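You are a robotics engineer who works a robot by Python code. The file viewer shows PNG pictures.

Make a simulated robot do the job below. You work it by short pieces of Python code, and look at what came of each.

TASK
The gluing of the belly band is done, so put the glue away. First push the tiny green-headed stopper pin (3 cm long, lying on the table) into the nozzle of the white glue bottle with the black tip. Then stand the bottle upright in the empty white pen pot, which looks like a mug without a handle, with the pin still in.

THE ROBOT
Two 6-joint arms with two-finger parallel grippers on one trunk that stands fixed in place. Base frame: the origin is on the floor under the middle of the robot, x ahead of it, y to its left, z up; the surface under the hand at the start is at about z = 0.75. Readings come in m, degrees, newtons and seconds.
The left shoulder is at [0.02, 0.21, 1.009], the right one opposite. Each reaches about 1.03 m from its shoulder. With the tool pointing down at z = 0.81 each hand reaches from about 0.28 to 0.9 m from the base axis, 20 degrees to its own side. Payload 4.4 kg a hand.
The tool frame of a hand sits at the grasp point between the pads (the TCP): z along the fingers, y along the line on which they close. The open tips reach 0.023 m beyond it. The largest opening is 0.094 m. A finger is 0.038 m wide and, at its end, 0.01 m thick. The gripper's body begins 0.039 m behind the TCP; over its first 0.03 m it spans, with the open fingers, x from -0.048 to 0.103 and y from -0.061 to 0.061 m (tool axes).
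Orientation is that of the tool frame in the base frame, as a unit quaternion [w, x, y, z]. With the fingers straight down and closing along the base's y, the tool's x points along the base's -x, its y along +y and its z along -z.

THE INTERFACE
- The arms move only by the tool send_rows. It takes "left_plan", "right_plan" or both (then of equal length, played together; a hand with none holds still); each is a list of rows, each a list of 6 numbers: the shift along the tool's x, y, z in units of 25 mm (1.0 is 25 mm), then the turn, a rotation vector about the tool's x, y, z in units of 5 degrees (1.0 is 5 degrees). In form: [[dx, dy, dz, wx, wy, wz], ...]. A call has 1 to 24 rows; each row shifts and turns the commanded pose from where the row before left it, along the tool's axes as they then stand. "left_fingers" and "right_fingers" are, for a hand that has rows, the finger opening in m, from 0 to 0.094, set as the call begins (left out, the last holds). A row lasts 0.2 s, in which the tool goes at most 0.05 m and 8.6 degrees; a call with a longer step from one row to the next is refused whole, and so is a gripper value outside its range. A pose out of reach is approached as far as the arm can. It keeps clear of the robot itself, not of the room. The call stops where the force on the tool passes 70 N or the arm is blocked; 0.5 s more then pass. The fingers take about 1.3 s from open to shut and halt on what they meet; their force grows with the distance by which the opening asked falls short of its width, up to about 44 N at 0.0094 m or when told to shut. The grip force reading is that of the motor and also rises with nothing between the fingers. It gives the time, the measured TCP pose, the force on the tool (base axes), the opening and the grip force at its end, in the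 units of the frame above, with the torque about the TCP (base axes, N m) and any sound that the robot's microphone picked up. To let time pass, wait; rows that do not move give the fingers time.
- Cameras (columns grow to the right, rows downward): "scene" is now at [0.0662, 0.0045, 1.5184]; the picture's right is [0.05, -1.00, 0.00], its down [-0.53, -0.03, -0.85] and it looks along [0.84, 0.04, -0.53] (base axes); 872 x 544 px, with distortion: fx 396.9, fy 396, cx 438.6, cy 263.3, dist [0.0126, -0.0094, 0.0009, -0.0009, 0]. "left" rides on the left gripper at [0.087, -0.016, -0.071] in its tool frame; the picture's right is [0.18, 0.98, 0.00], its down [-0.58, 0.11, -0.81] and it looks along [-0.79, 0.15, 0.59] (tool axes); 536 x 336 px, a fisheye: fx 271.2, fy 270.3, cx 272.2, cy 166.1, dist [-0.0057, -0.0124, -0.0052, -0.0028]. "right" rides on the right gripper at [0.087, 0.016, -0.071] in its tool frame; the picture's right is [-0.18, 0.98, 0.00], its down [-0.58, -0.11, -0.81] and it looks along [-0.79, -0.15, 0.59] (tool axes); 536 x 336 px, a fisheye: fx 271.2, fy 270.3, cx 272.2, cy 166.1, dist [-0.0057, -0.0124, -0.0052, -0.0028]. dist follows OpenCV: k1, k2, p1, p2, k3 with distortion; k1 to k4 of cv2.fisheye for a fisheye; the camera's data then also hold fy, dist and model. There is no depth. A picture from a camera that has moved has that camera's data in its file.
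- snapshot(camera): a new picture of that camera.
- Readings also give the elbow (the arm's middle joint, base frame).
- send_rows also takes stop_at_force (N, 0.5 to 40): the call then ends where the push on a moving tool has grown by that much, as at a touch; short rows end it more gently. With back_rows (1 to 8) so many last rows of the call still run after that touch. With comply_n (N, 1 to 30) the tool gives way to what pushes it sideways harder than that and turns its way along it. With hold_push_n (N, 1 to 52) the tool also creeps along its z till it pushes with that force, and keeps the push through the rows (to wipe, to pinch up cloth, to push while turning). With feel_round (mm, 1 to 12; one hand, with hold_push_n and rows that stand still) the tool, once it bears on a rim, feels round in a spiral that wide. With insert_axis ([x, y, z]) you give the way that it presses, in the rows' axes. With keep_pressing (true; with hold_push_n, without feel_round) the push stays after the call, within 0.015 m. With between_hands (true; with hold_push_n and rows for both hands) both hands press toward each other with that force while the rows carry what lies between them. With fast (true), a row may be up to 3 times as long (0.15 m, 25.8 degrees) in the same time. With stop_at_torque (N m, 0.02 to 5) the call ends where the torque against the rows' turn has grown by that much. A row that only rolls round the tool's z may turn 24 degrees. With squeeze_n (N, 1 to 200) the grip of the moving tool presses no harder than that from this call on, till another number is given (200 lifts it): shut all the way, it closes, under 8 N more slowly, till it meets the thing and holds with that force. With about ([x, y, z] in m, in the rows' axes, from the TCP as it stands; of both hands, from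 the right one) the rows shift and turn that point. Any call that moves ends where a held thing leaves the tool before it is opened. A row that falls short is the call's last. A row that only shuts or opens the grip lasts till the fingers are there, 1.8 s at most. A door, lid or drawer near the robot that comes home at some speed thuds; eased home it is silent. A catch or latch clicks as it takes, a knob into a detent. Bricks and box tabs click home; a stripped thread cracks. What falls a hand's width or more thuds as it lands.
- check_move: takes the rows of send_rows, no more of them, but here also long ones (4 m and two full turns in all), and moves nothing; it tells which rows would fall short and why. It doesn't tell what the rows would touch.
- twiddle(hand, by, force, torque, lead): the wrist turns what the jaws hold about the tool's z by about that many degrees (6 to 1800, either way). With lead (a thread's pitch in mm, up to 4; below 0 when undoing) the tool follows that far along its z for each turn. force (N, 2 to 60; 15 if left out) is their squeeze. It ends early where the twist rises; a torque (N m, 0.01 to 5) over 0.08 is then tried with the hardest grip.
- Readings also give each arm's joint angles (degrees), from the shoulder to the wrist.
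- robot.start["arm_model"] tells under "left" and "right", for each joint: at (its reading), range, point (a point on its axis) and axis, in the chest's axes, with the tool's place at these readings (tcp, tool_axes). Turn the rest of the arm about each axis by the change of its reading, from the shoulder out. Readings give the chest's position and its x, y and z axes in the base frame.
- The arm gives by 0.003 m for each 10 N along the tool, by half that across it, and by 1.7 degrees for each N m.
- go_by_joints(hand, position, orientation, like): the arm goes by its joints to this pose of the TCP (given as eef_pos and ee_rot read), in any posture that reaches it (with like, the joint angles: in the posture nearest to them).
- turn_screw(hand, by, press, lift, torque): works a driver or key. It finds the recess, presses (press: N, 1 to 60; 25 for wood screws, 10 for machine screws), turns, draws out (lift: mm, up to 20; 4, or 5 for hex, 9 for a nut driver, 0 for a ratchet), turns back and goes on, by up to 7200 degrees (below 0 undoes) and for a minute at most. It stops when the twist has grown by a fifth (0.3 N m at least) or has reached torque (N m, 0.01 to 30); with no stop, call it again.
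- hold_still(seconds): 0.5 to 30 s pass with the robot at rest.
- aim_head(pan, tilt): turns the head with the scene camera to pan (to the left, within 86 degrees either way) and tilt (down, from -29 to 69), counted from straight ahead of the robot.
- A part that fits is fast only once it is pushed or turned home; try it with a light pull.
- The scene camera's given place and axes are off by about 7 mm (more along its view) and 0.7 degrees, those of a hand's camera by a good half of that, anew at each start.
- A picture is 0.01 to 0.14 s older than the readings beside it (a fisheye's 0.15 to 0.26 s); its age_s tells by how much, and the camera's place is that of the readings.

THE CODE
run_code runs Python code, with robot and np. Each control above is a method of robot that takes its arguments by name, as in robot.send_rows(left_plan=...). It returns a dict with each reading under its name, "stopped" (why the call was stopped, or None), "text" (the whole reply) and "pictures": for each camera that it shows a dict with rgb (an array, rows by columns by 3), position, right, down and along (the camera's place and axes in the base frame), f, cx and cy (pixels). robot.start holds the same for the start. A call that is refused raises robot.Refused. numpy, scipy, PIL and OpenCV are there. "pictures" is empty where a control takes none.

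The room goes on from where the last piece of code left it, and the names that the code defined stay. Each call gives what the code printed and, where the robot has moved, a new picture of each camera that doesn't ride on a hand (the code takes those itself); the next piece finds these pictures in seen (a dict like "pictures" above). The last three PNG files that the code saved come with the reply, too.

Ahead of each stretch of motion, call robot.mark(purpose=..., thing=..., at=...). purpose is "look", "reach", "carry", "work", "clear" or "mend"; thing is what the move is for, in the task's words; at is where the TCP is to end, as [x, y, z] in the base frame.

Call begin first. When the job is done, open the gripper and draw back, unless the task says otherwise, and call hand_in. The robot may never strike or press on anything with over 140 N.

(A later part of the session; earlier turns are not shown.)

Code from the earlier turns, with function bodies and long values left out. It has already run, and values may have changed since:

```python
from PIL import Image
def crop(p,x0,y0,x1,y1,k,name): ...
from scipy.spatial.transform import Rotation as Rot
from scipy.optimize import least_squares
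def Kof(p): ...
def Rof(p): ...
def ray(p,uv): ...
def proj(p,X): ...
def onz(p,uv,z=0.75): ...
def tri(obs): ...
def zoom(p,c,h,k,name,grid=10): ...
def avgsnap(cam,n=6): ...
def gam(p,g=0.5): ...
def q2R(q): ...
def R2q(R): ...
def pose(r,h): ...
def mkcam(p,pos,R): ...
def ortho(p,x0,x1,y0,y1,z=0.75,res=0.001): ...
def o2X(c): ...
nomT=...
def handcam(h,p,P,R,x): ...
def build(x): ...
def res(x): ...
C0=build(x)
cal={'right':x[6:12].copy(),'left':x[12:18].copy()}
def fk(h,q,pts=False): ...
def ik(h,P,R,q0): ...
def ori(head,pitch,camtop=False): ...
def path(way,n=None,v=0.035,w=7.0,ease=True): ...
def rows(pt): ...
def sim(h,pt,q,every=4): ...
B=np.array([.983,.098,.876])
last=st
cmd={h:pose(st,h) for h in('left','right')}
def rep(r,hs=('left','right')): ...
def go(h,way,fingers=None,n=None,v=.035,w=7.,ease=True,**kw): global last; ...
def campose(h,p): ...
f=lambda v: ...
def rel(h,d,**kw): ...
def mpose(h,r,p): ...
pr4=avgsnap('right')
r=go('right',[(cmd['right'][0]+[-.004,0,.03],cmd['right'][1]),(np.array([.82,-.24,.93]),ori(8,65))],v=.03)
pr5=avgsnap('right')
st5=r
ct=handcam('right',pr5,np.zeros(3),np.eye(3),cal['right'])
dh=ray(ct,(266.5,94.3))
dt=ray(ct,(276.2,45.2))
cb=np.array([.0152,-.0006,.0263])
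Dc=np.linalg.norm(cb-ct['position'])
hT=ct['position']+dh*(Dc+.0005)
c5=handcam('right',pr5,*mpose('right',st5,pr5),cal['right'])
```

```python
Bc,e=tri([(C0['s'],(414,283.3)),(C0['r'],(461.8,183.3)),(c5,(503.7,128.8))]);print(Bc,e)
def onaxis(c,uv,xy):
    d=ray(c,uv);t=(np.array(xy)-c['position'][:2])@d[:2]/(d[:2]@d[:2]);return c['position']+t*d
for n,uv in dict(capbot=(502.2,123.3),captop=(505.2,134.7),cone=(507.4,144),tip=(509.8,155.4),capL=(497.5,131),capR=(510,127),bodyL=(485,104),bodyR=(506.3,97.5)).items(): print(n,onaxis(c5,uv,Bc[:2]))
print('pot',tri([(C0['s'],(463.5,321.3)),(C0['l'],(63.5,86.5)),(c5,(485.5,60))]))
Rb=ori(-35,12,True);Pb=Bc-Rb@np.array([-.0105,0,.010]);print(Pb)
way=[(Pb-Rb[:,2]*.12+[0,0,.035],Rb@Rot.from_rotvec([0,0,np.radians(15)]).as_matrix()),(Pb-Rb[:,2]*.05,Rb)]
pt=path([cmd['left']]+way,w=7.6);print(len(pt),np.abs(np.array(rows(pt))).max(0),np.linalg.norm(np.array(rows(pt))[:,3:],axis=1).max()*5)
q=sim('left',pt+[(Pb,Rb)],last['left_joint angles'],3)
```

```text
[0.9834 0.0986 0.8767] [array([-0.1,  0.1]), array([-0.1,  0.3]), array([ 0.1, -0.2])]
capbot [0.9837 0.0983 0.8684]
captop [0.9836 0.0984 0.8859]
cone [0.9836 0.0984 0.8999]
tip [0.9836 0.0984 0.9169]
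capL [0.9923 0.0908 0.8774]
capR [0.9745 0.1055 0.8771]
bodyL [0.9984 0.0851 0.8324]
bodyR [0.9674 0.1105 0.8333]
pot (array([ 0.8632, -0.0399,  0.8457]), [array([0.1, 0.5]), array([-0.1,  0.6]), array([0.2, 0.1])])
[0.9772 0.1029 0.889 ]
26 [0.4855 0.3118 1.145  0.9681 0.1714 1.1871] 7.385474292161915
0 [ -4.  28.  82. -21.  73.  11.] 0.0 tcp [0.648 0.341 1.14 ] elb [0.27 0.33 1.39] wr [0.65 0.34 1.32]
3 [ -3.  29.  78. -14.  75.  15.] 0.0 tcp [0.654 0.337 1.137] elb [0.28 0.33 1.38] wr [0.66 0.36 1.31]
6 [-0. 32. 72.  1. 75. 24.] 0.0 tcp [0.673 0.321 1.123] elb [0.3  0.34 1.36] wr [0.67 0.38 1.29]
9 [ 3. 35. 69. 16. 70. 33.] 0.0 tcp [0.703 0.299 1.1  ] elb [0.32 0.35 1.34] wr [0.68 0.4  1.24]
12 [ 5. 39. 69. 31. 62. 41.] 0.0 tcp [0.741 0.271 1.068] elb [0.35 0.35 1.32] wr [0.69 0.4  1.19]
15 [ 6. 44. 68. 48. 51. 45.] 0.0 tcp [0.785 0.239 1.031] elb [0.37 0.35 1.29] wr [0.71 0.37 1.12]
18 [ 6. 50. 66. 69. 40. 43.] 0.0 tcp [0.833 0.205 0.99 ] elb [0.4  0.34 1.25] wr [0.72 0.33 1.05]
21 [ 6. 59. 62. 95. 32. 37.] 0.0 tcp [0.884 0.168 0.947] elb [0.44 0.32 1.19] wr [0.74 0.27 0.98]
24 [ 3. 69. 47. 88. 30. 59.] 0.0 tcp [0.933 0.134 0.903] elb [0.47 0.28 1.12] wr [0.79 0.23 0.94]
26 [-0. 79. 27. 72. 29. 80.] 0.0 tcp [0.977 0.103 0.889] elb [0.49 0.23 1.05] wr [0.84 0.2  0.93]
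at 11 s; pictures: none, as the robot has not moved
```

```python
robot.mark(purpose='reach',thing='white glue bottle with the black tip',at=list(map(float,Pb)))
r=go('left',way,fingers=.048,n=24,w=7.6)
pl6=avgsnap('left');st6=r;pr6=avgsnap('right')
c6=handcam('left',pl6,*mpose('left',st6,pl6),cal['left']);print(mpose('left',st6,pl6)[0])
print(proj(c6,[Bc,[.9835,.0985,.886],[.9835,.0985,.917]]))
crop(pl6,0,0,536,336,2,'l.png');zoom(gam(pl6,.7),proj(c6,Bc+[0,0,.015]),55,9,'a.png');zoom(pr6,(490,130),45,9,'b.png')
```

```text
t 16.3 stopped None
left [0.9374, 0.1319, 0.8977] [0.19, 0.741, -0.234, 0.6] F [1.4, 0.7, -0.2] M [-0.03, -0.03, 0.0] open 0.0477 grip 0.1 q [3.1, 70.1, 0.0, 44.8, 87.1, 29.9, 61.6] | meas-cmd mm [ 0.3  0.9 -1.7] [-0.04  0.02 -0.09]
["left joints allow a turn about the tool's z of: [230.0, -110.0]"]
[0.9372 0.1317 0.8971]
[[271.816   89.3692]
 [274.8301  78.9771]
 [287.1406  38.0904]]
at 16 s; pictures: scene, l.png, a.png, b.png
```

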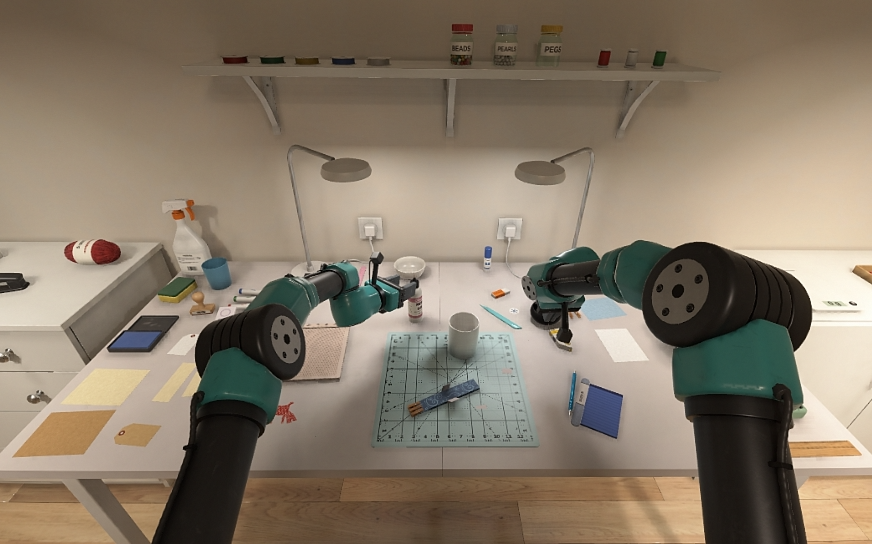

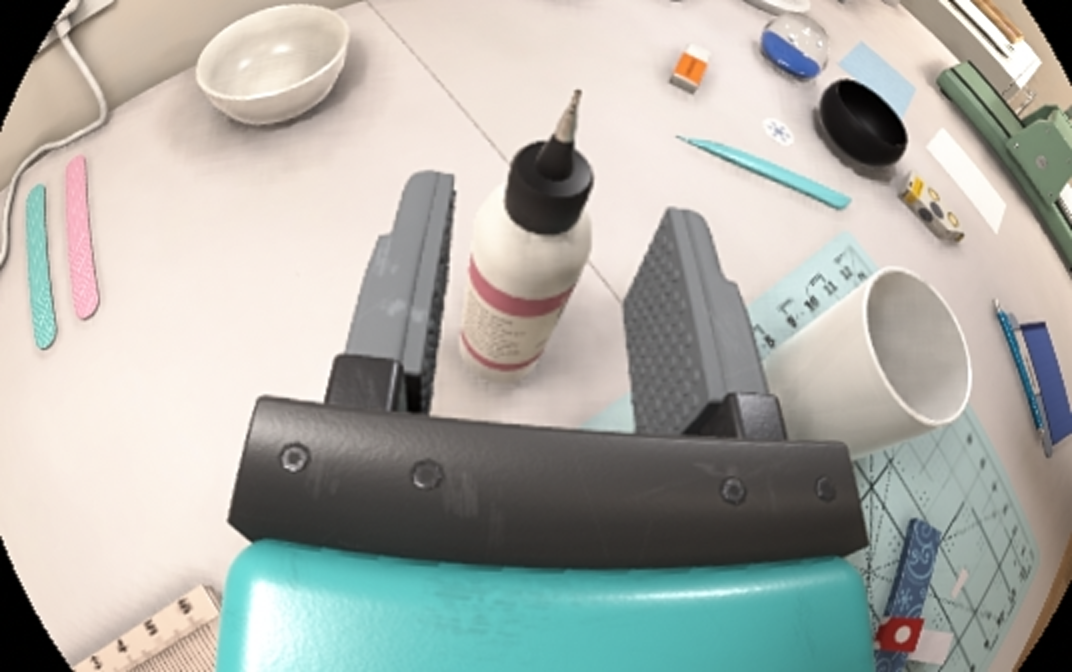

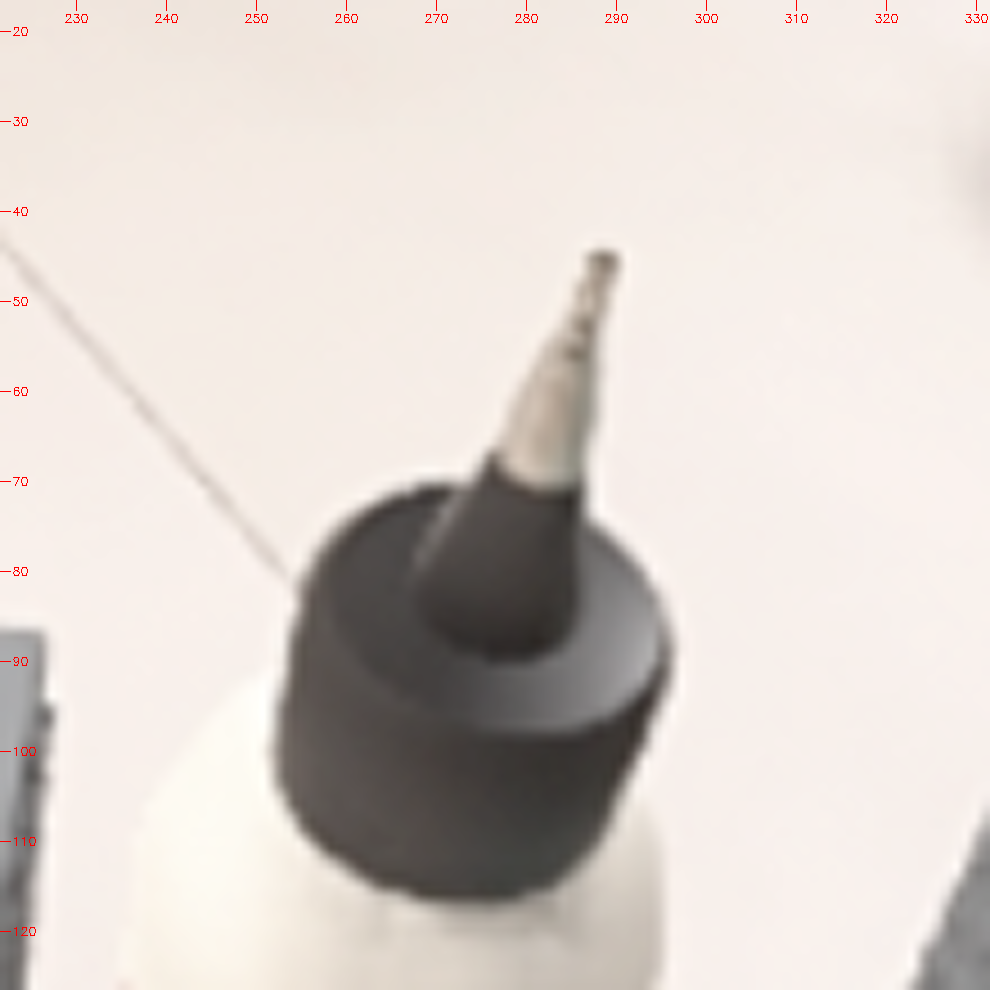

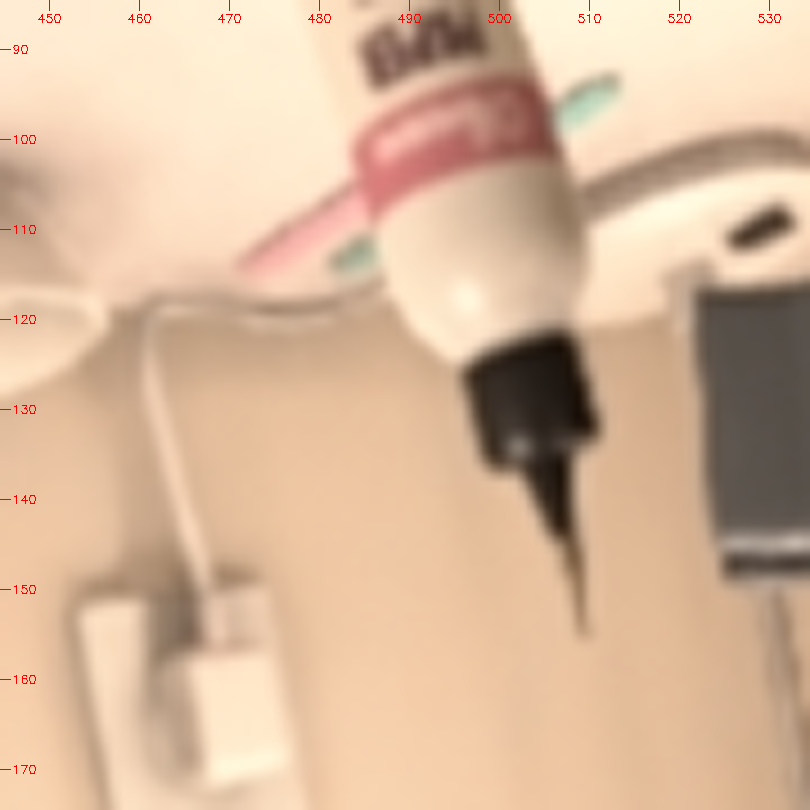

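```python
c6r=handcam('right',pr6,*mpose('right',st6,pr6),cal['right'])
P,R=mpose('left',st6,pl6)
for n,a,b in (('tip',(288.6,45.3),(509.5,155.6)),('captop',(276,84),(505,135))):
    X,e=tri([(c6,a),(c6r,b)]);print(n,X,e,'tool',R.T@(X-P))
for y in (-.024,-.034,.024,.034): print(y,proj(c6r,[P+R@[.018,y,.023],P+R@[-.018,y,.023]]).ravel())
ctl=handcam('left',pl6,np.zeros(3),np.eye(3),cal['left'])
ob=[((226.6,86.7),-.02385),((334,104),.02385),((175.5,82),-.047),((375.7,112),.047)]
f=lambda v:np.concatenate([proj(ctl,[v[0],y+np.sign(y)*v[2]+v[3],v[1]])-uv for uv,y in ob])
so=least_squares(f,[.018,.023,0,0],x_scale=.001);print('corner',so.x,so.fun)
print('pot',tri([(c6,(458,173.5)),(c5,(485.5,60))]))
```

```text
tip [0.9825 0.0975 0.9153] [array([ 0.6, -3.9]), array([ 0.5, -1.3])] tool [0.0297 0.0021 0.0517]
captop [0.9826 0.0978 0.8849] [array([ 0.3, -3.1]), array([ 0.5, -1. ])] tool [-0.0001  0.0017  0.058 ]
-0.024 [526.2489 147.4883 524.5712 123.731 ]
-0.034 [526.4027 148.1209 524.8032 124.8449]
0.024 [525.3914 144.0321 523.2563 117.6666]
0.034 [525.1832 143.2102 522.932  116.23  ]
corner [0.0149 0.0264 0.0012 0.0008] [-0.3165  0.3255 -0.2141 -0.5409  0.2887  0.0694  0.3371  0.1412]
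pot (array([ 0.864 , -0.0373,  0.8438]), [array([-0. , -1.4]), array([ 0.8, -0.9])])
at 16 s; pictures: none, as the robot has not moved
```

```python
capC=cmd['left'][0]+cmd['left'][1]@np.array([-.0097,.0017,.0593]);print(capC)
Rb2=ori(-37,-6,True);Pb2=capC-Rb2@np.array([-.0115,.0005,.016]);print(Pb2)
pt=path([cmd['left'],(Pb2,Rb2)],n=7);sim('left',pt,last['left_joint angles'],2)
chk=robot.check_move(left_plan=rows(pt))['text'];print(chk)
assert 'every row' in chk
robot.mark(purpose='reach',thing='white glue bottle with the black tip',at=list(map(float,Pb2)))
r=go('left',[(Pb2,Rb2)],fingers=.040,n=7)
pl7=avgsnap('left');st7=r;pr7=avgsnap('right')
zoom(gam(pl7,.7),(280,115),70,7,'a.png');zoom(gam(pr7,.7),(495,130),40,10,'b.png')
```

```text
[0.982  0.0975 0.8776]
[0.9686 0.1082 0.8874]
0 [ 3. 70. 45. 87. 30. 61.] 0.0 tcp [0.937 0.131 0.899] elb [0.47 0.27 1.12] wr [0.8  0.23 0.94]
2 [ 4. 73. 42. 93. 33. 57.] 0.0 tcp [0.945 0.125 0.896] elb [0.48 0.27 1.09] wr [0.8  0.23 0.92]
4 [ 4. 76. 36. 98. 38. 53.] 0.0 tcp [0.955 0.118 0.892] elb [0.48 0.27 1.06] wr [0.81 0.22 0.9 ]
6 [  5.  81.  29. 102.  42.  52.] 0.0 tcp [0.966 0.11  0.888] elb [0.49 0.26 1.02] wr [0.82 0.22 0.87]
7 [  5.  83.  26. 102.  43.  52.] 0.0 tcp [0.969 0.108 0.887] elb [0.49 0.25 1.01] wr [0.83 0.21 0.87]
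every row is in reach
t 18.0 stopped None
left [0.9673, 0.108, 0.8867] [0.233, 0.635, -0.214, 0.704] F [-0.1, -0.2, 0.7] M [-0.02, 0.03, 0.0] open 0.0396 grip 0.1 q [4.8, 82.3, 0.0, 27.4, 102.6, 42.6, 51.3] | meas-cmd mm [-1.3 -0.2 -0.7] [ 0.37 -0.02  0.09]
["left joints allow a turn about the tool's z of: [220.0, -120.0]"]
at 18 s; pictures: scene, a.png, b.png
```

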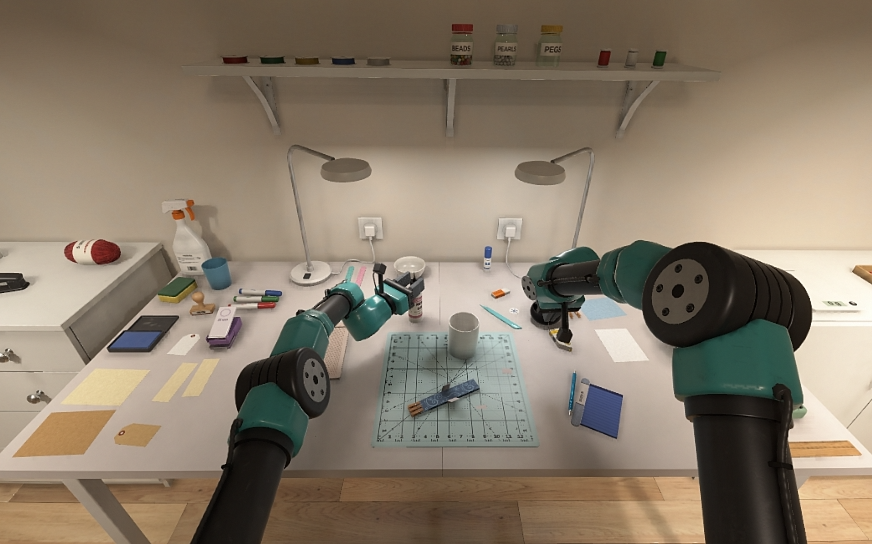

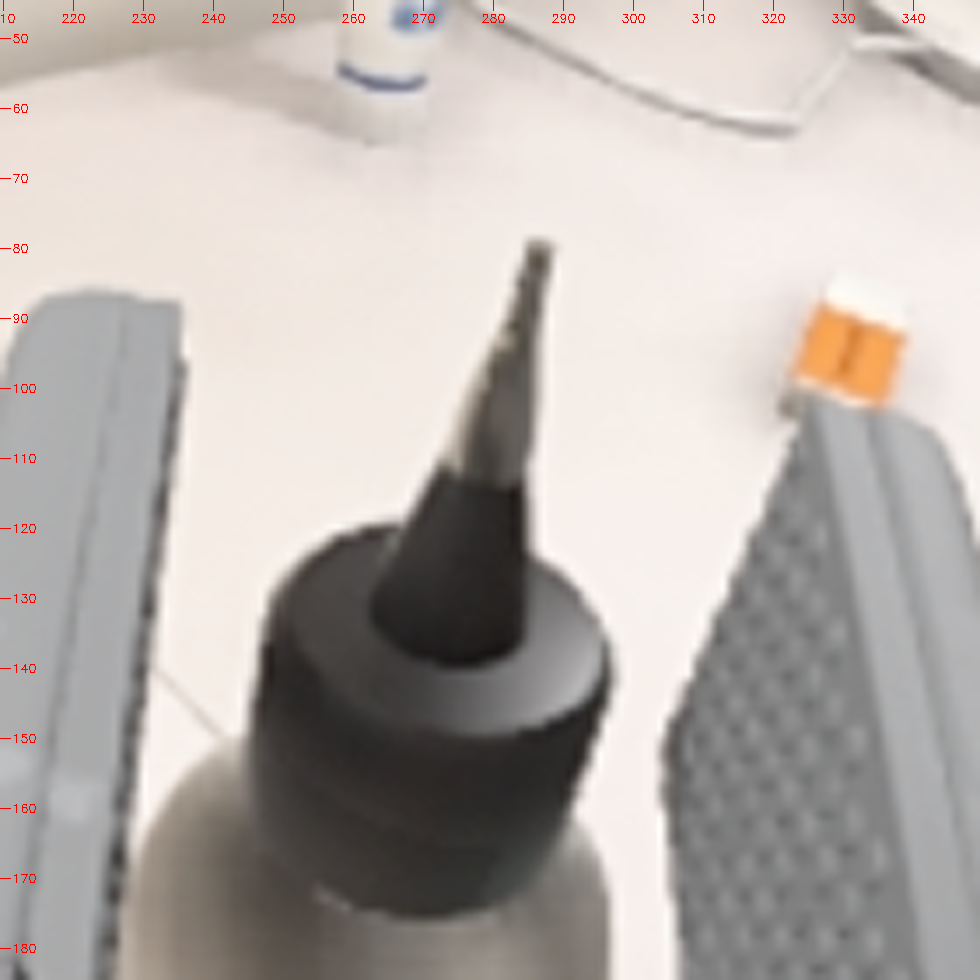

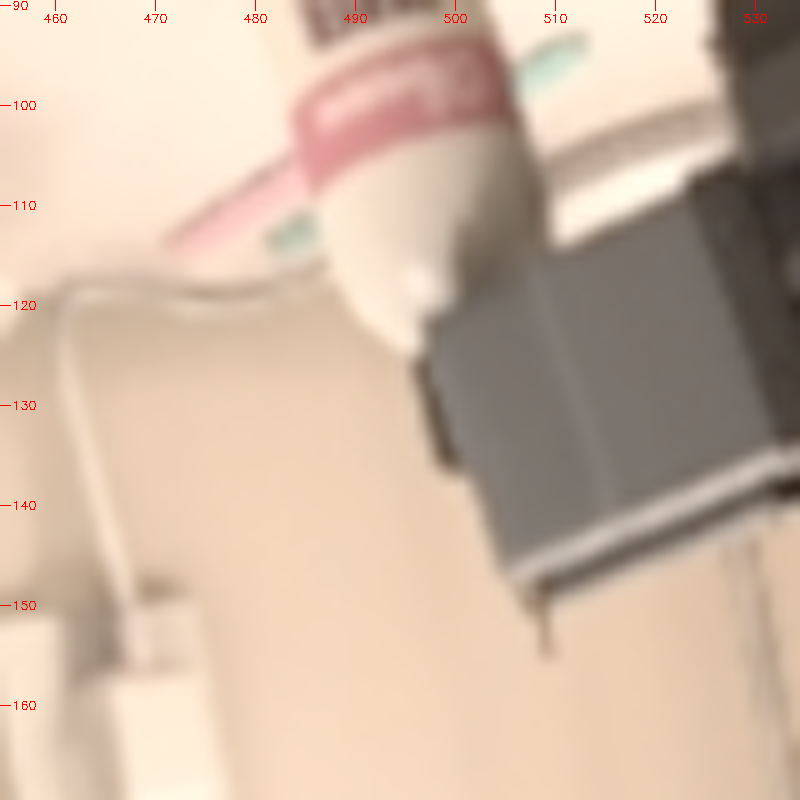

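```python
r=rel('left',[0,0,.0008],n=3,ease=False,fingers=0.0,squeeze_n=30)
pl8=avgsnap('left');st8=r;pr8=avgsnap('right')
zoom(gam(pl8,.7),(280,115),70,7,'a.png');a=zoom(gam(pr8,.7),(495,130),40,9,None);b=zoom(gam(pr8,.7),(270,70),40,9,None);Image.fromarray(np.hstack([a,b])).save('b.png')
```

```text
t 19.6 stopped None
left [0.9678, 0.1084, 0.8867] [0.236, 0.635, -0.212, 0.705] F [-0.4, 0.4, 0.1] M [-0.01, 0.0, 0.01] open 0.0244 grip 25.7 q [4.8, 82.5, 0.0, 27.0, 102.7, 42.7, 51.7] | meas-cmd mm [-0.8  0.2 -1.5] [-0.03  0.03  0.03]
["left joints allow a turn about the tool's z of: [220.0, -120.0]"]
at 20 s; pictures: scene, a.png, b.png
```

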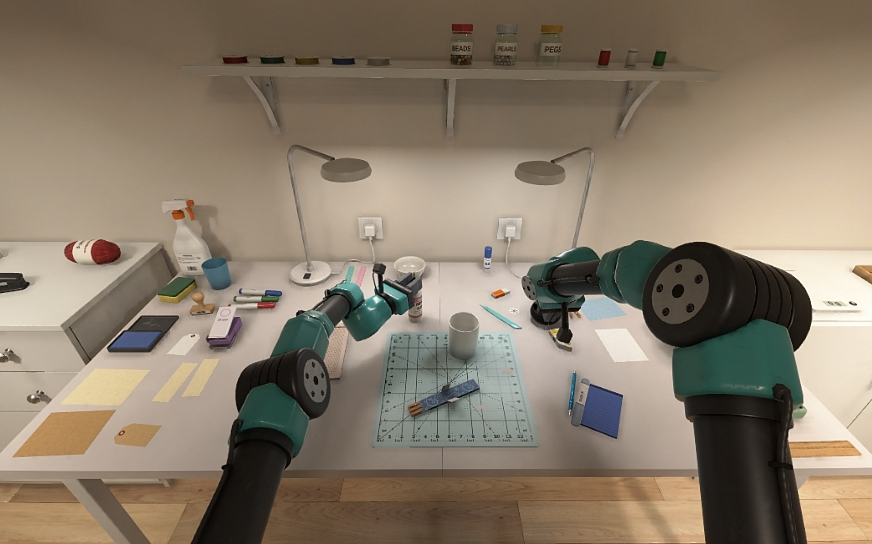

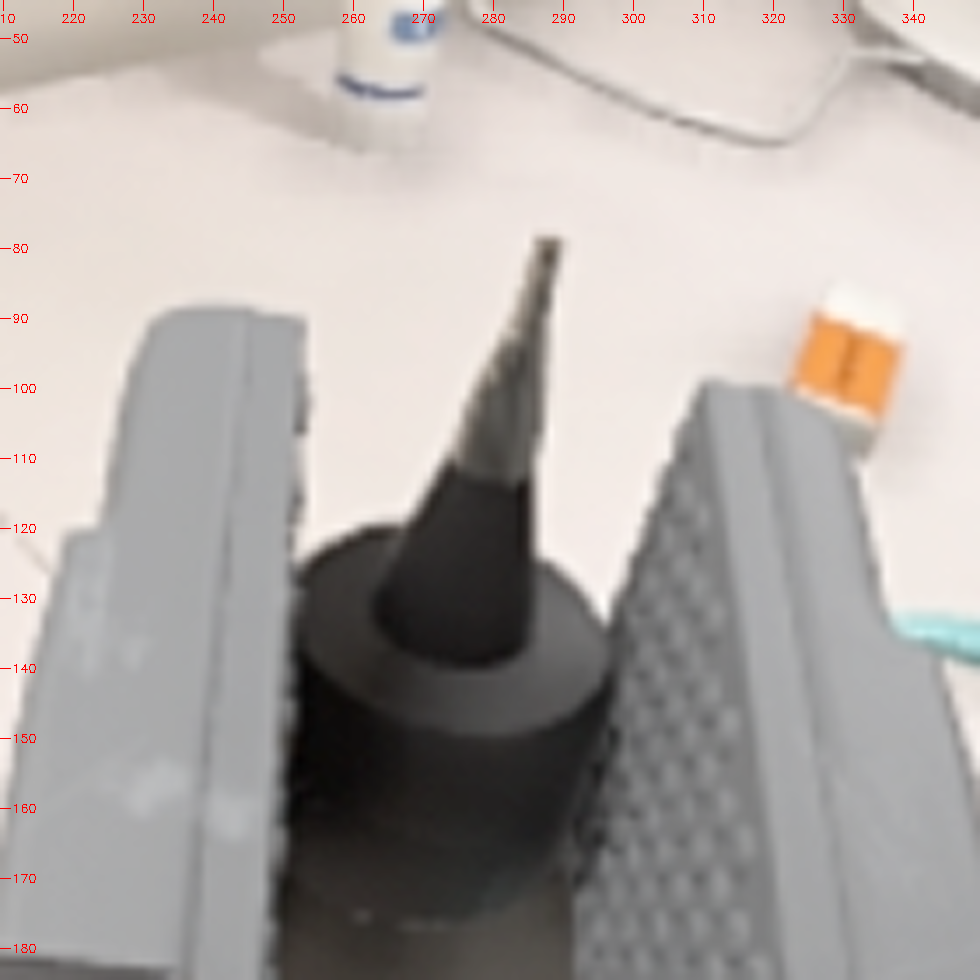

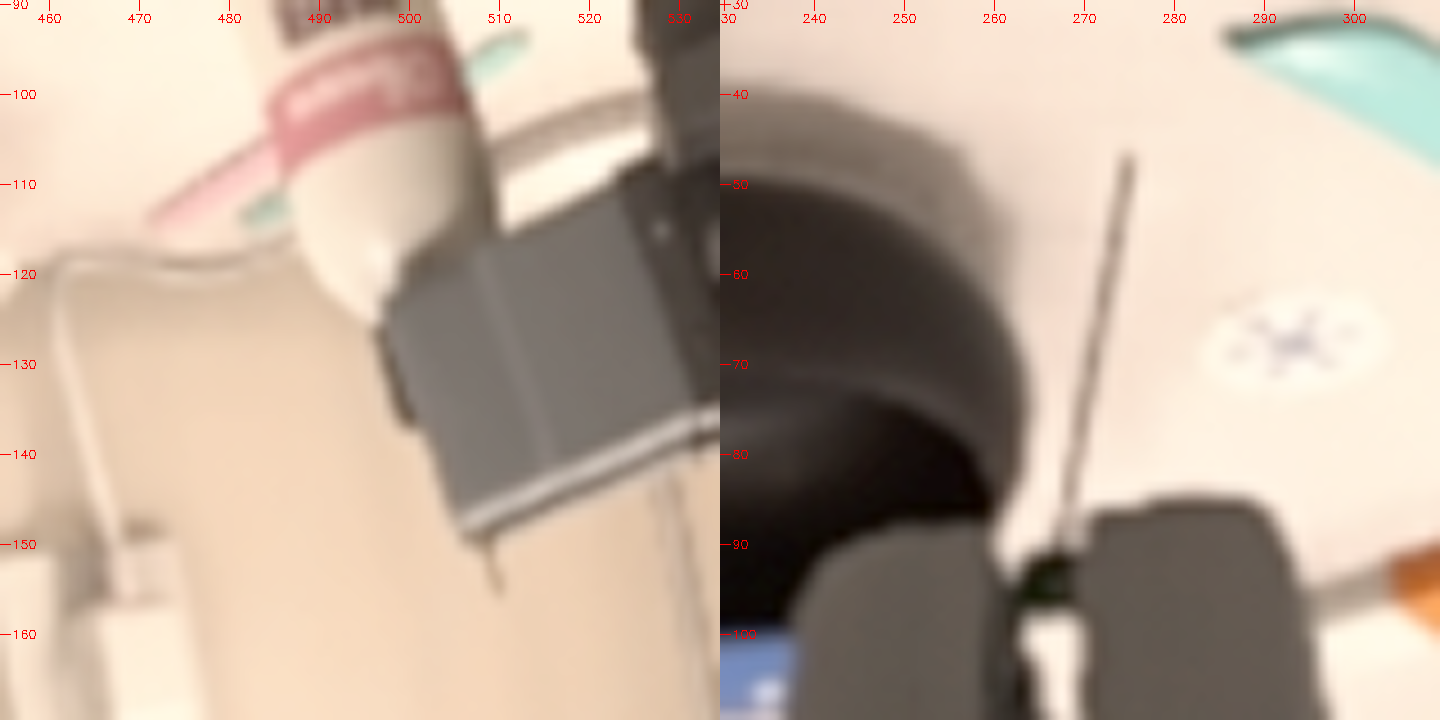

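```python
PL8,RL8=mpose('left',st8,pl8);uL=RL8.T@[0,0,1.]
dn=ray(ctl,(287.7,79.2));nT=ctl['position']+dn*(.021-ctl['position'][2])/dn[2];print(uL,nT,PL8+RL8@nT)
dT=np.array([.942,.315,-.115]);dT/=np.linalg.norm(dT)
def Rpin(head,dT,down=np.array([0,0,-1.])):
    f=np.array([0,0,1.]);f=f-(f@dT)*dT;f/=np.linalg.norm(f)
    a=np.radians(head);F_=np.array([np.cos(a),np.sin(a),0]);F_=F_-(F_@down)*down;F_/=np.linalg.norm(F_)
    return np.stack([down,F_,np.cross(down,F_)],1)@np.stack([dT,f,np.cross(dT,f)],1).T
N=np.array([.80,.07,.965]);Rm=ori(-64,-6,True);Pm=N-Rm@nT
wayL=[(cmd['left'][0]+[-.008,0,.03],cmd['left'][1]),(Pm,Rm)]
pt=path([cmd['left']]+wayL,v=.028);ql=sim('left',pt,last['left_joint angles'],2);print(robot.check_move(left_plan=rows(pt))['text'])
Ri=Rpin(48,dT);Pi=N+[0,0,.0275+.012]-Ri@hT
Pi0=Pi-.025*np.array([np.cos(np.radians(48)),np.sin(np.radians(48)),0])
qi,e=ik('right',Pi0,Ri,[-5,57,0,87,-54,-64,-7]);print(qi,e)
q0=np.array(last['right_joint angles'])
for t in np.linspace(0,1,9):
    P,R,ps=fk('right',q0+(qi-q0)*t,True);print(round(t,2),'tip',(P+R@(hT+.0275*dT)).round(3),'cam',(P+R@nomT['right'][0]).round(3),'wr',ps[5].round(3))
def box(x,y,z,n=9): 
    g=np.stack(np.meshgrid(np.linspace(*x,n),np.linspace(*y,n),np.linspace(*z,n)),-1).reshape(-1,3);return (x,y,z),g
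def parts(h,o):
    cy=nomT[h][0][1]
    return {'f+':box((-.019,.019),(o/2,o/2+.011),(.005,.024)),'f-':box((-.019,.019),(-o/2-.011,-o/2),(.005,.024)),
    'g+':box((-.019,.019),(o/2,o/2+.016),(-.039,.005)),'g-':box((-.019,.019),(-o/2-.016,-o/2),(-.039,.005)),
    'body':box((-.048,.04),(-.058,.058),(-.11,-.039)),'cam':box((.065,.112),(cy-.022,cy+.022),(-.105,-.055))}
def clear(pL,pR,oL=.0244,oR=.003,k=3):
    out=[]
    for a,(bx,_) in parts('left',oL).items():
        lo=np.array(bx)[:,0];hi=np.array(bx)[:,1]
        for b,(_,g) in parts('right',oR).items():
            G=(pR[0]+g@pR[1].T-pL[0])@pL[1];out.append((round(1000*np.linalg.norm(np.maximum(0,np.maximum(lo-G,G-hi)),axis=1).min(),1),a,b))
    return sorted(out)[:k]
for dz in (.04,.03,.01,.005,.002): print(dz,clear((Pm,Rm),(N+[0,0,dz]-Ri@hT,Ri),k=4))
cL=handcam('left',pl8,Pm,Rm,cal['left']);cR=handcam('right',pr8,N+[0,0,.029]-Ri@hT,Ri,cal['right'])
a=N-cL['position'];b=N-cR['position'];print(np.degrees(np.arccos(a@b/np.linalg.norm(a)/np.linalg.norm(b))),proj(cL,[N,N+[0,0,.029],Pi0+Ri@hT,Pi0+Ri@(hT+.0275*dT)]),proj(cR,[N,N-[0,0,.015]]))
```

```text
[0.9945 0.001  0.1048] [0.0275 0.0004 0.021 ] [0.9816 0.0969 0.9161]
0 [  5.  83.  27. 102.  43.  52.] 0.0 tcp [0.969 0.108 0.888] elb [0.49 0.25 1.01] wr [0.83 0.21 0.87]
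2 [  4.  78.  34. 104.  43.  50.] 0.0 tcp [0.959 0.108 0.919] elb [0.48 0.26 1.05] wr [0.82 0.22 0.9 ]
4 [ 5. 74. 40. 99. 51. 52.] 0.0 tcp [0.928 0.105 0.928] elb [0.48 0.28 1.08] wr [0.81 0.23 0.91]
6 [ 5. 69. 51. 97. 58. 50.] 0.0 tcp [0.878 0.099 0.933] elb [0.47 0.29 1.12] wr [0.78 0.24 0.91]
8 [ 6. 63. 65. 94. 65. 44.] 0.0 tcp [0.809 0.089 0.935] elb [0.45 0.31 1.16] wr [0.73 0.24 0.92]
9 [ 6. 62. 68. 94. 66. 43.] 0.0 tcp [0.792 0.086 0.935] elb [0.45 0.31 1.17] wr [0.72 0.24 0.92]
every row is in reach
[-14.2326  53.251    0.     102.1175 -38.4505 -61.596  -16.7113] 3.1295114830689187e-10
0.0 tip [ 0.793 -0.234  0.893] cam [ 0.709 -0.238  0.956] wr [ 0.745 -0.25   1.089]
0.12 tip [ 0.809 -0.196  0.889] cam [ 0.718 -0.215  0.94 ] wr [ 0.736 -0.228  1.076]
0.25 tip [ 0.82  -0.157  0.89 ] cam [ 0.727 -0.189  0.926] wr [ 0.727 -0.206  1.063]
0.38 tip [ 0.827 -0.117  0.896] cam [ 0.734 -0.161  0.915] wr [ 0.716 -0.186  1.05 ]
0.5 tip [ 0.829 -0.077  0.905] cam [ 0.74  -0.132  0.909] wr [ 0.704 -0.166  1.038]
0.62 tip [ 0.825 -0.04   0.919] cam [ 0.742 -0.103  0.906] wr [ 0.691 -0.147  1.026]
0.75 tip [ 0.816 -0.005  0.936] cam [ 0.742 -0.073  0.906] wr [ 0.677 -0.129  1.014]
0.88 tip [0.802 0.026 0.955] cam [ 0.739 -0.045  0.91 ] wr [ 0.661 -0.112  1.003]
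1.0 tip [0.783 0.051 0.977] cam [ 0.732 -0.018  0.918] wr [ 0.645 -0.096  0.993]
0.04 [(np.float64(34.3), 'f+', 'g+'), (np.float64(35.9), 'f+', 'f+'), (np.float64(36.7), 'g+', 'g+'), (np.float64(38.5), 'f+', 'body')]
0.03 [(np.float64(24.5), 'f+', 'g+'), (np.float64(26.0), 'f+', 'f+'), (np.float64(27.1), 'g+', 'g+'), (np.float64(29.9), 'g+', 'f+')]
0.01 [(np.float64(5.0), 'f+', 'g+'), (np.float64(6.1), 'f+', 'f+'), (np.float64(10.0), 'g+', 'g+'), (np.float64(11.3), 'f+', 'f-')]
0.005 [(np.float64(0.0), 'f+', 'g+'), (np.float64(1.1), 'f+', 'f+'), (np.float64(7.0), 'f+', 'f-'), (np.float64(7.8), 'f+', 'g-')]
0.002 [(np.float64(0.0), 'f+', 'f+'), (np.float64(0.0), 'f+', 'g+'), (np.float64(4.8), 'f+', 'f-'), (np.float64(6.4), 'f+', 'g-')]
135.34345060693593 [[287.7     79.2   ]
 [305.1281  12.7658]
 [364.7443  -1.6169]
 [344.5961  55.654 ]] [[275.4     42.9769]
 [281.4128   9.8484]]
at 20 s; pictures: scene
```

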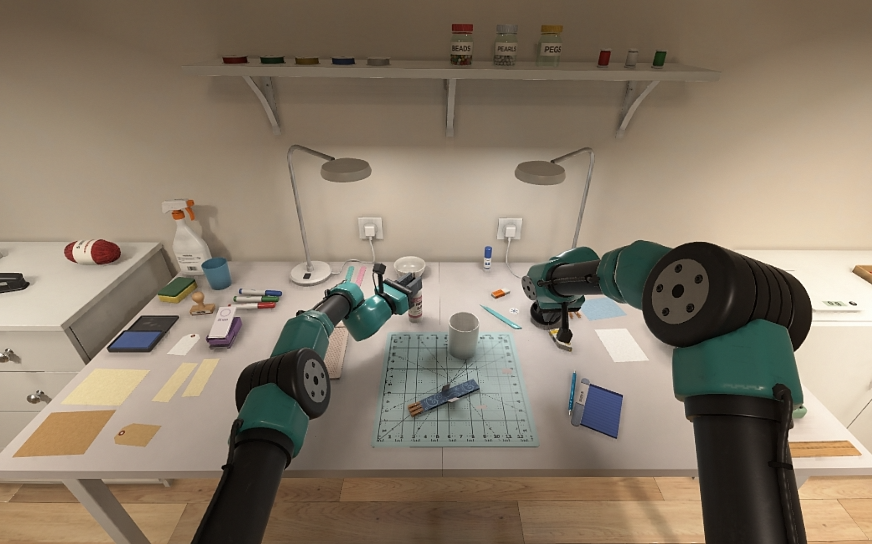

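```python
N=np.array([.80,.07,.965]);Rm=ori(-63,-6,True);Pm=N-Rm@nT
robot.mark(purpose='carry',thing='white glue bottle with the black tip',at=list(map(float,Pm)))
r=go('left',[(cmd['left'][0]+[-.008,0,.03],cmd['left'][1]),(Pm,Rm)],v=.025)
pl9=avgsnap('left');st9=r;pr9=avgsnap('right')
zoom(gam(pl9,.7),(280,115),70,7,'a.png');crop(pl9,0,0,536,336,2,'l.png');zoom(gam(pr9,.7),(270,70),40,9,'b.png')
Ri=Rpin(46,dT);Pi0=N+[0,0,.0275+.012]-Ri@hT-.02*np.array([np.cos(np.radians(46)),np.sin(np.radians(46)),0])
qi,e=ik('right',Pi0,Ri,qi);print(qi)
for t in np.linspace(.5,1,6): print(t,clear(cmd['left'],fk('right',q0+(qi-q0)*t),k=2))
```

```text
t 22.0 stopped None
left [0.7897, 0.085, 0.9354] [0.39, 0.569, -0.35, 0.633] F [1.0, 0.7, -1.5] M [0.02, 0.03, 0.02] open 0.0244 grip 25.4 q [5.6, 61.6, 0.0, 68.8, 95.0, 65.9, 41.8] | meas-cmd mm [-2.5 -1.2 -0. ] [-0.13 -0.02 -0.24]
["left joints allow a turn about the tool's z of: [210.0, -130.0]"]
[-15.26    53.5715   0.     101.6739 -35.1074 -61.2067 -18.3321]
0.5 [(np.float64(99.7), 'f+', 'body'), (np.float64(114.8), 'g+', 'body')]
0.6 [(np.float64(81.7), 'f+', 'body'), (np.float64(91.8), 'f+', 'g+')]
0.7 [(np.float64(66.3), 'f+', 'f+'), (np.float64(66.5), 'f+', 'g+')]
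0.8 [(np.float64(42.7), 'f+', 'f+'), (np.float64(44.1), 'f+', 'g+')]
0.9 [(np.float64(26.4), 'f+', 'f+'), (np.float64(28.8), 'f+', 'g+')]
1.0 [(np.float64(37.1), 'f+', 'f+'), (np.float64(38.4), 'f+', 'g+')]
at 22 s; pictures: scene, a.png, l.png, b.png
```

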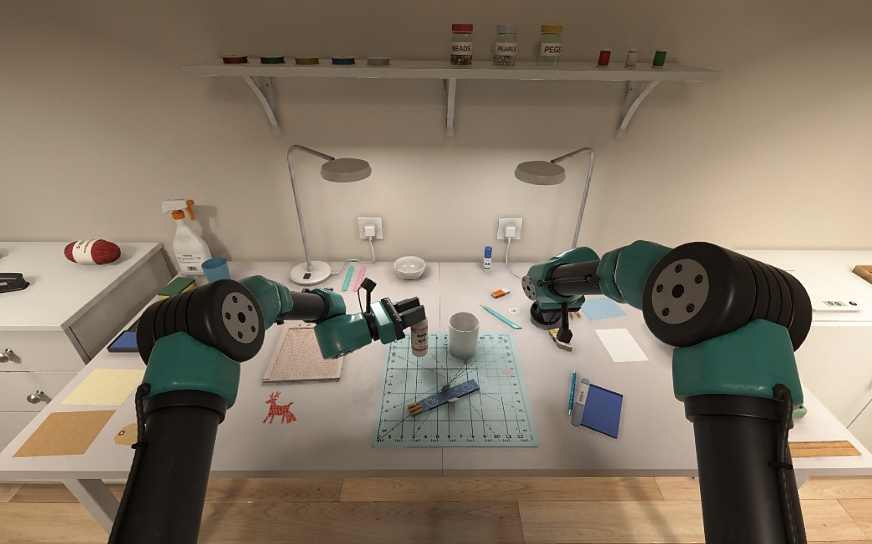

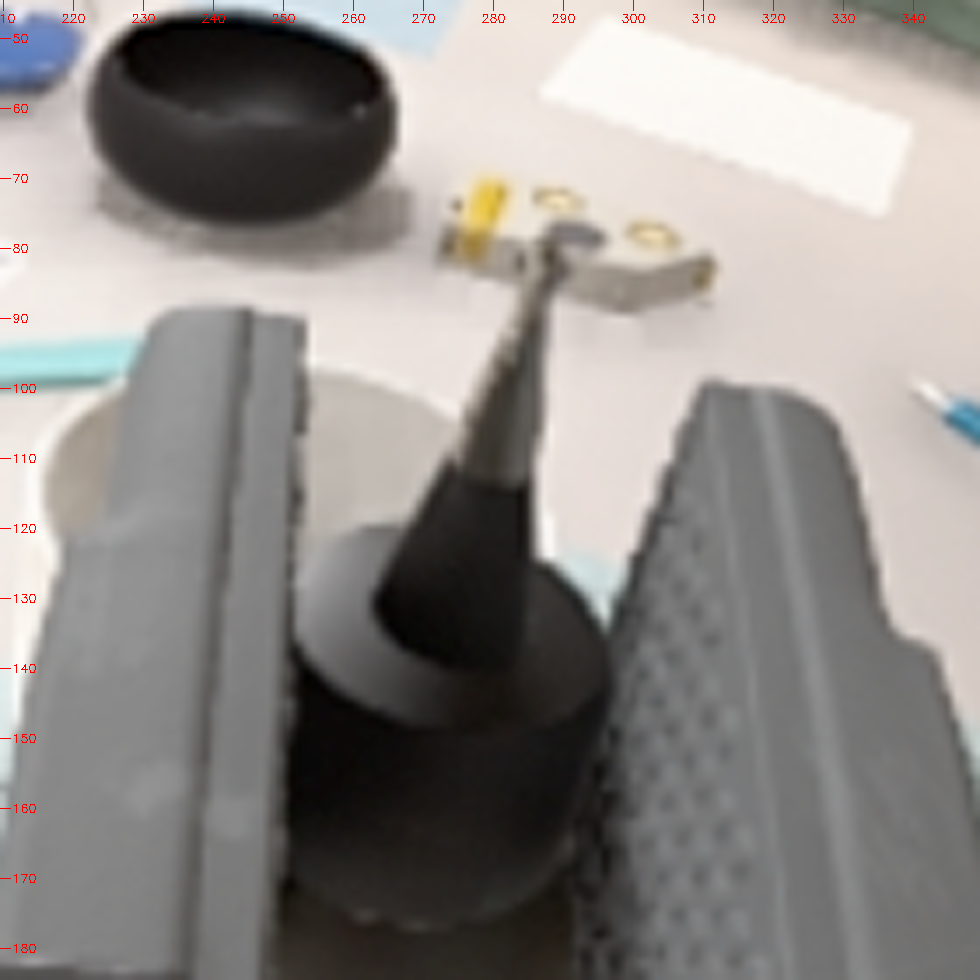

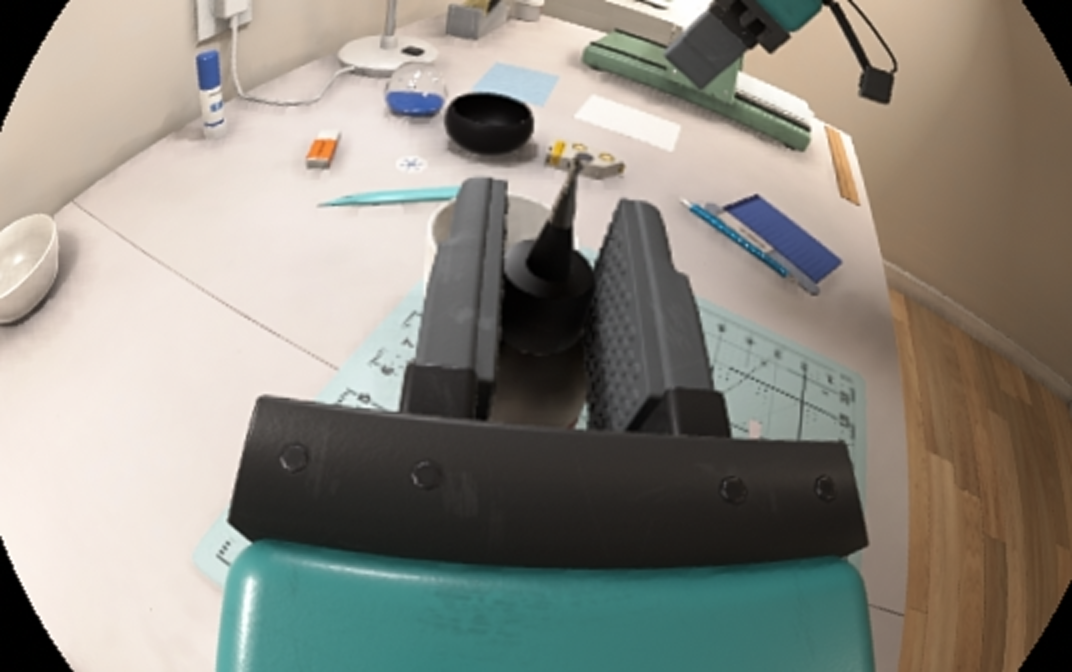

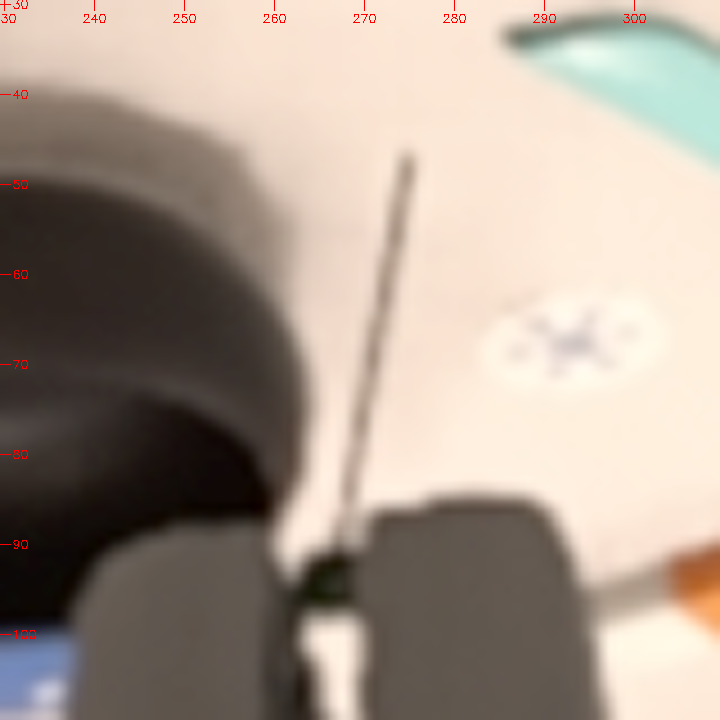

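```python
robot.mark(purpose='carry',thing='green-headed stopper pin',at=list(map(float,N+[0,0,.029]-Ri@hT)))
r=robot.go_by_joints(hand='right',position=list(map(float,Pi0)),orientation=list(map(float,R2q(Ri))),like=list(map(float,qi)));last=r
cmd['right']=(Pi0,Ri);rep(r)
def both(n=6,h=55,k=7,g=.8):
    a=avgsnap('left',n);b=avgsnap('right',n)
    Image.fromarray(np.hstack([zoom(gam(a,g),(315,h),h,k,None),zoom(gam(b,g),(275,h),h,k,None)])).save('a.png');return a,b
pl10,pr10=both();st10=r
crop(pl10,0,0,536,336,2,'l.png');crop(pr10,0,0,536,336,2,'r.png')
```

```text
Traceback (most recent call last):
  File "code23", line 3, in <module>
    r=robot.go_by_joints(hand='right',position=list(map(float,Pi0)),orientation=list(map(float,R2q(Ri))),like=list(map(float,qi)));last=r
Refused: it found no way there; nothing moved
at 22 s; pictures: scene
```

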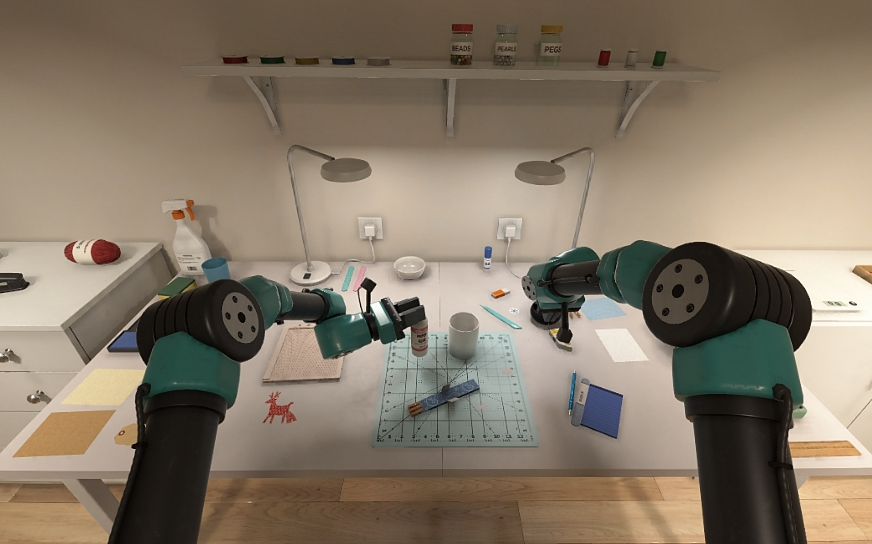

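```python
cmd['right']=(np.array([.82,-.24,.93]),ori(8,65))
Pi0=N+[0,0,.0275+.012]-Ri@hT-.02*np.array([np.cos(np.radians(46)),np.sin(np.radians(46)),0])
qs,_=ik('right',*cmd['right'],q0);print(qs,q0)
n=16;u=(np.arange(n)+.5)/n;sp=np.minimum(1,np.minimum(u,1-u)/.2+.05);ts=np.r_[0,np.cumsum(sp)]/sp.sum()
bump=np.array([0,-3,0,3,0,0,0.])
ptj=[fk('right',qs+(qi-qs)*t+bump*np.sin(np.pi*t)) for t in ts];ptj[0]=cmd['right'];ptj[-1]=(Pi0,Ri)
print(np.linalg.norm(np.array(rows(ptj))[:,3:],axis=1).max()*5)
print(robot.check_move(right_plan=rows(ptj))['text'])
ext=ptj+[(N+[0,0,.029]-Ri@hT,Ri),(N+[0,0,.015]-Ri@hT,Ri),(N+[0,0,.006]-Ri@hT,Ri)]
print(robot.check_move(right_plan=rows(ext))['text'])
```

```text
[ -3.7831  50.5722   0.      79.211  -34.3502  30.0572  18.3504] [ -3.8  50.5   0.   79.6 -34.5  29.7  18.6]
7.042292164919282
every row is in reach
every row is in reach
at 22 s; pictures: scene
```

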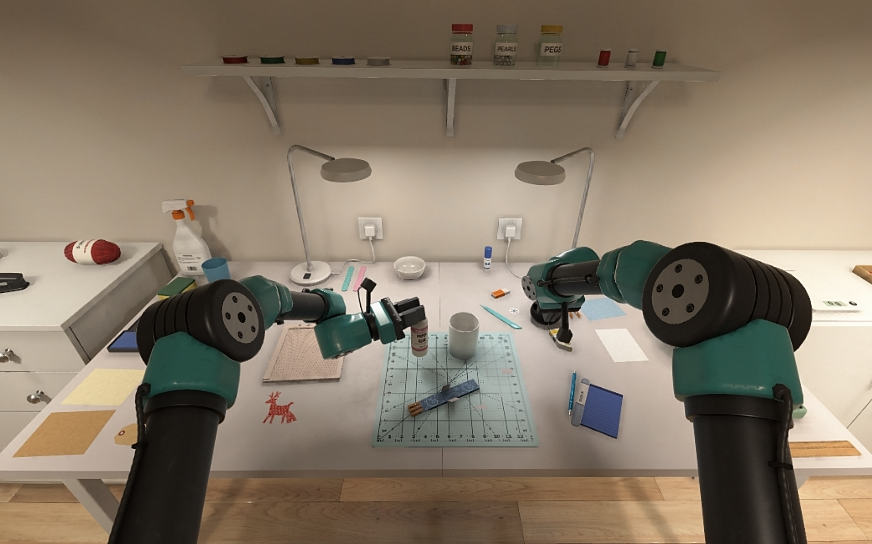

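```python
robot.mark(purpose='carry',thing='green-headed stopper pin',at=list(map(float,N+[0,0,.029]-Ri@hT)))
r=robot.send_rows(right_plan=rows(ptj));last=r
cmd['right']=(Pi0,Ri);rep(r)
def both(n=6,h=55,k=7,g=.8):
    a=avgsnap('left',n);b=avgsnap('right',n)
    Image.fromarray(np.hstack([zoom(gam(a,g),(315,h),h,k,None),zoom(gam(b,g),(275,h),h,k,None)])).save('a.png');return a,b
pl10,pr10=both();st10=r
crop(pl10,0,0,536,336,2,'l.png');crop(pr10,0,0,536,336,2,'r.png')
```

```text
t 25.8 stopped None
left [0.79, 0.0851, 0.9352] [0.389, 0.57, -0.35, 0.634] F [0.5, 0.6, -0.6] M [-0.01, -0.02, 0.0] open 0.0244 grip 25.6 q [5.6, 61.6, 0.0, 68.7, 94.9, 65.8, 41.9] | meas-cmd mm [-2.2 -1.1 -0.2] [-0.06 -0.05 -0.08]
right [0.7647, 0.0409, 1.0097] [0.725, -0.357, 0.561, 0.179] F [-0.7, -0.4, 0.0] M [0.05, -0.02, 0.03] open 0.003 grip 26.5 q [-15.3, 53.8, 0.0, 101.7, -35.1, -61.4, -18.6] | meas-cmd mm [-0.3  0.9 -3.4] [-0.06 -0.1   0.33]
["right joints allow a turn about the tool's z of: [190.0, -150.0]"]
at 26 s; pictures: scene, a.png, l.png, r.png
```

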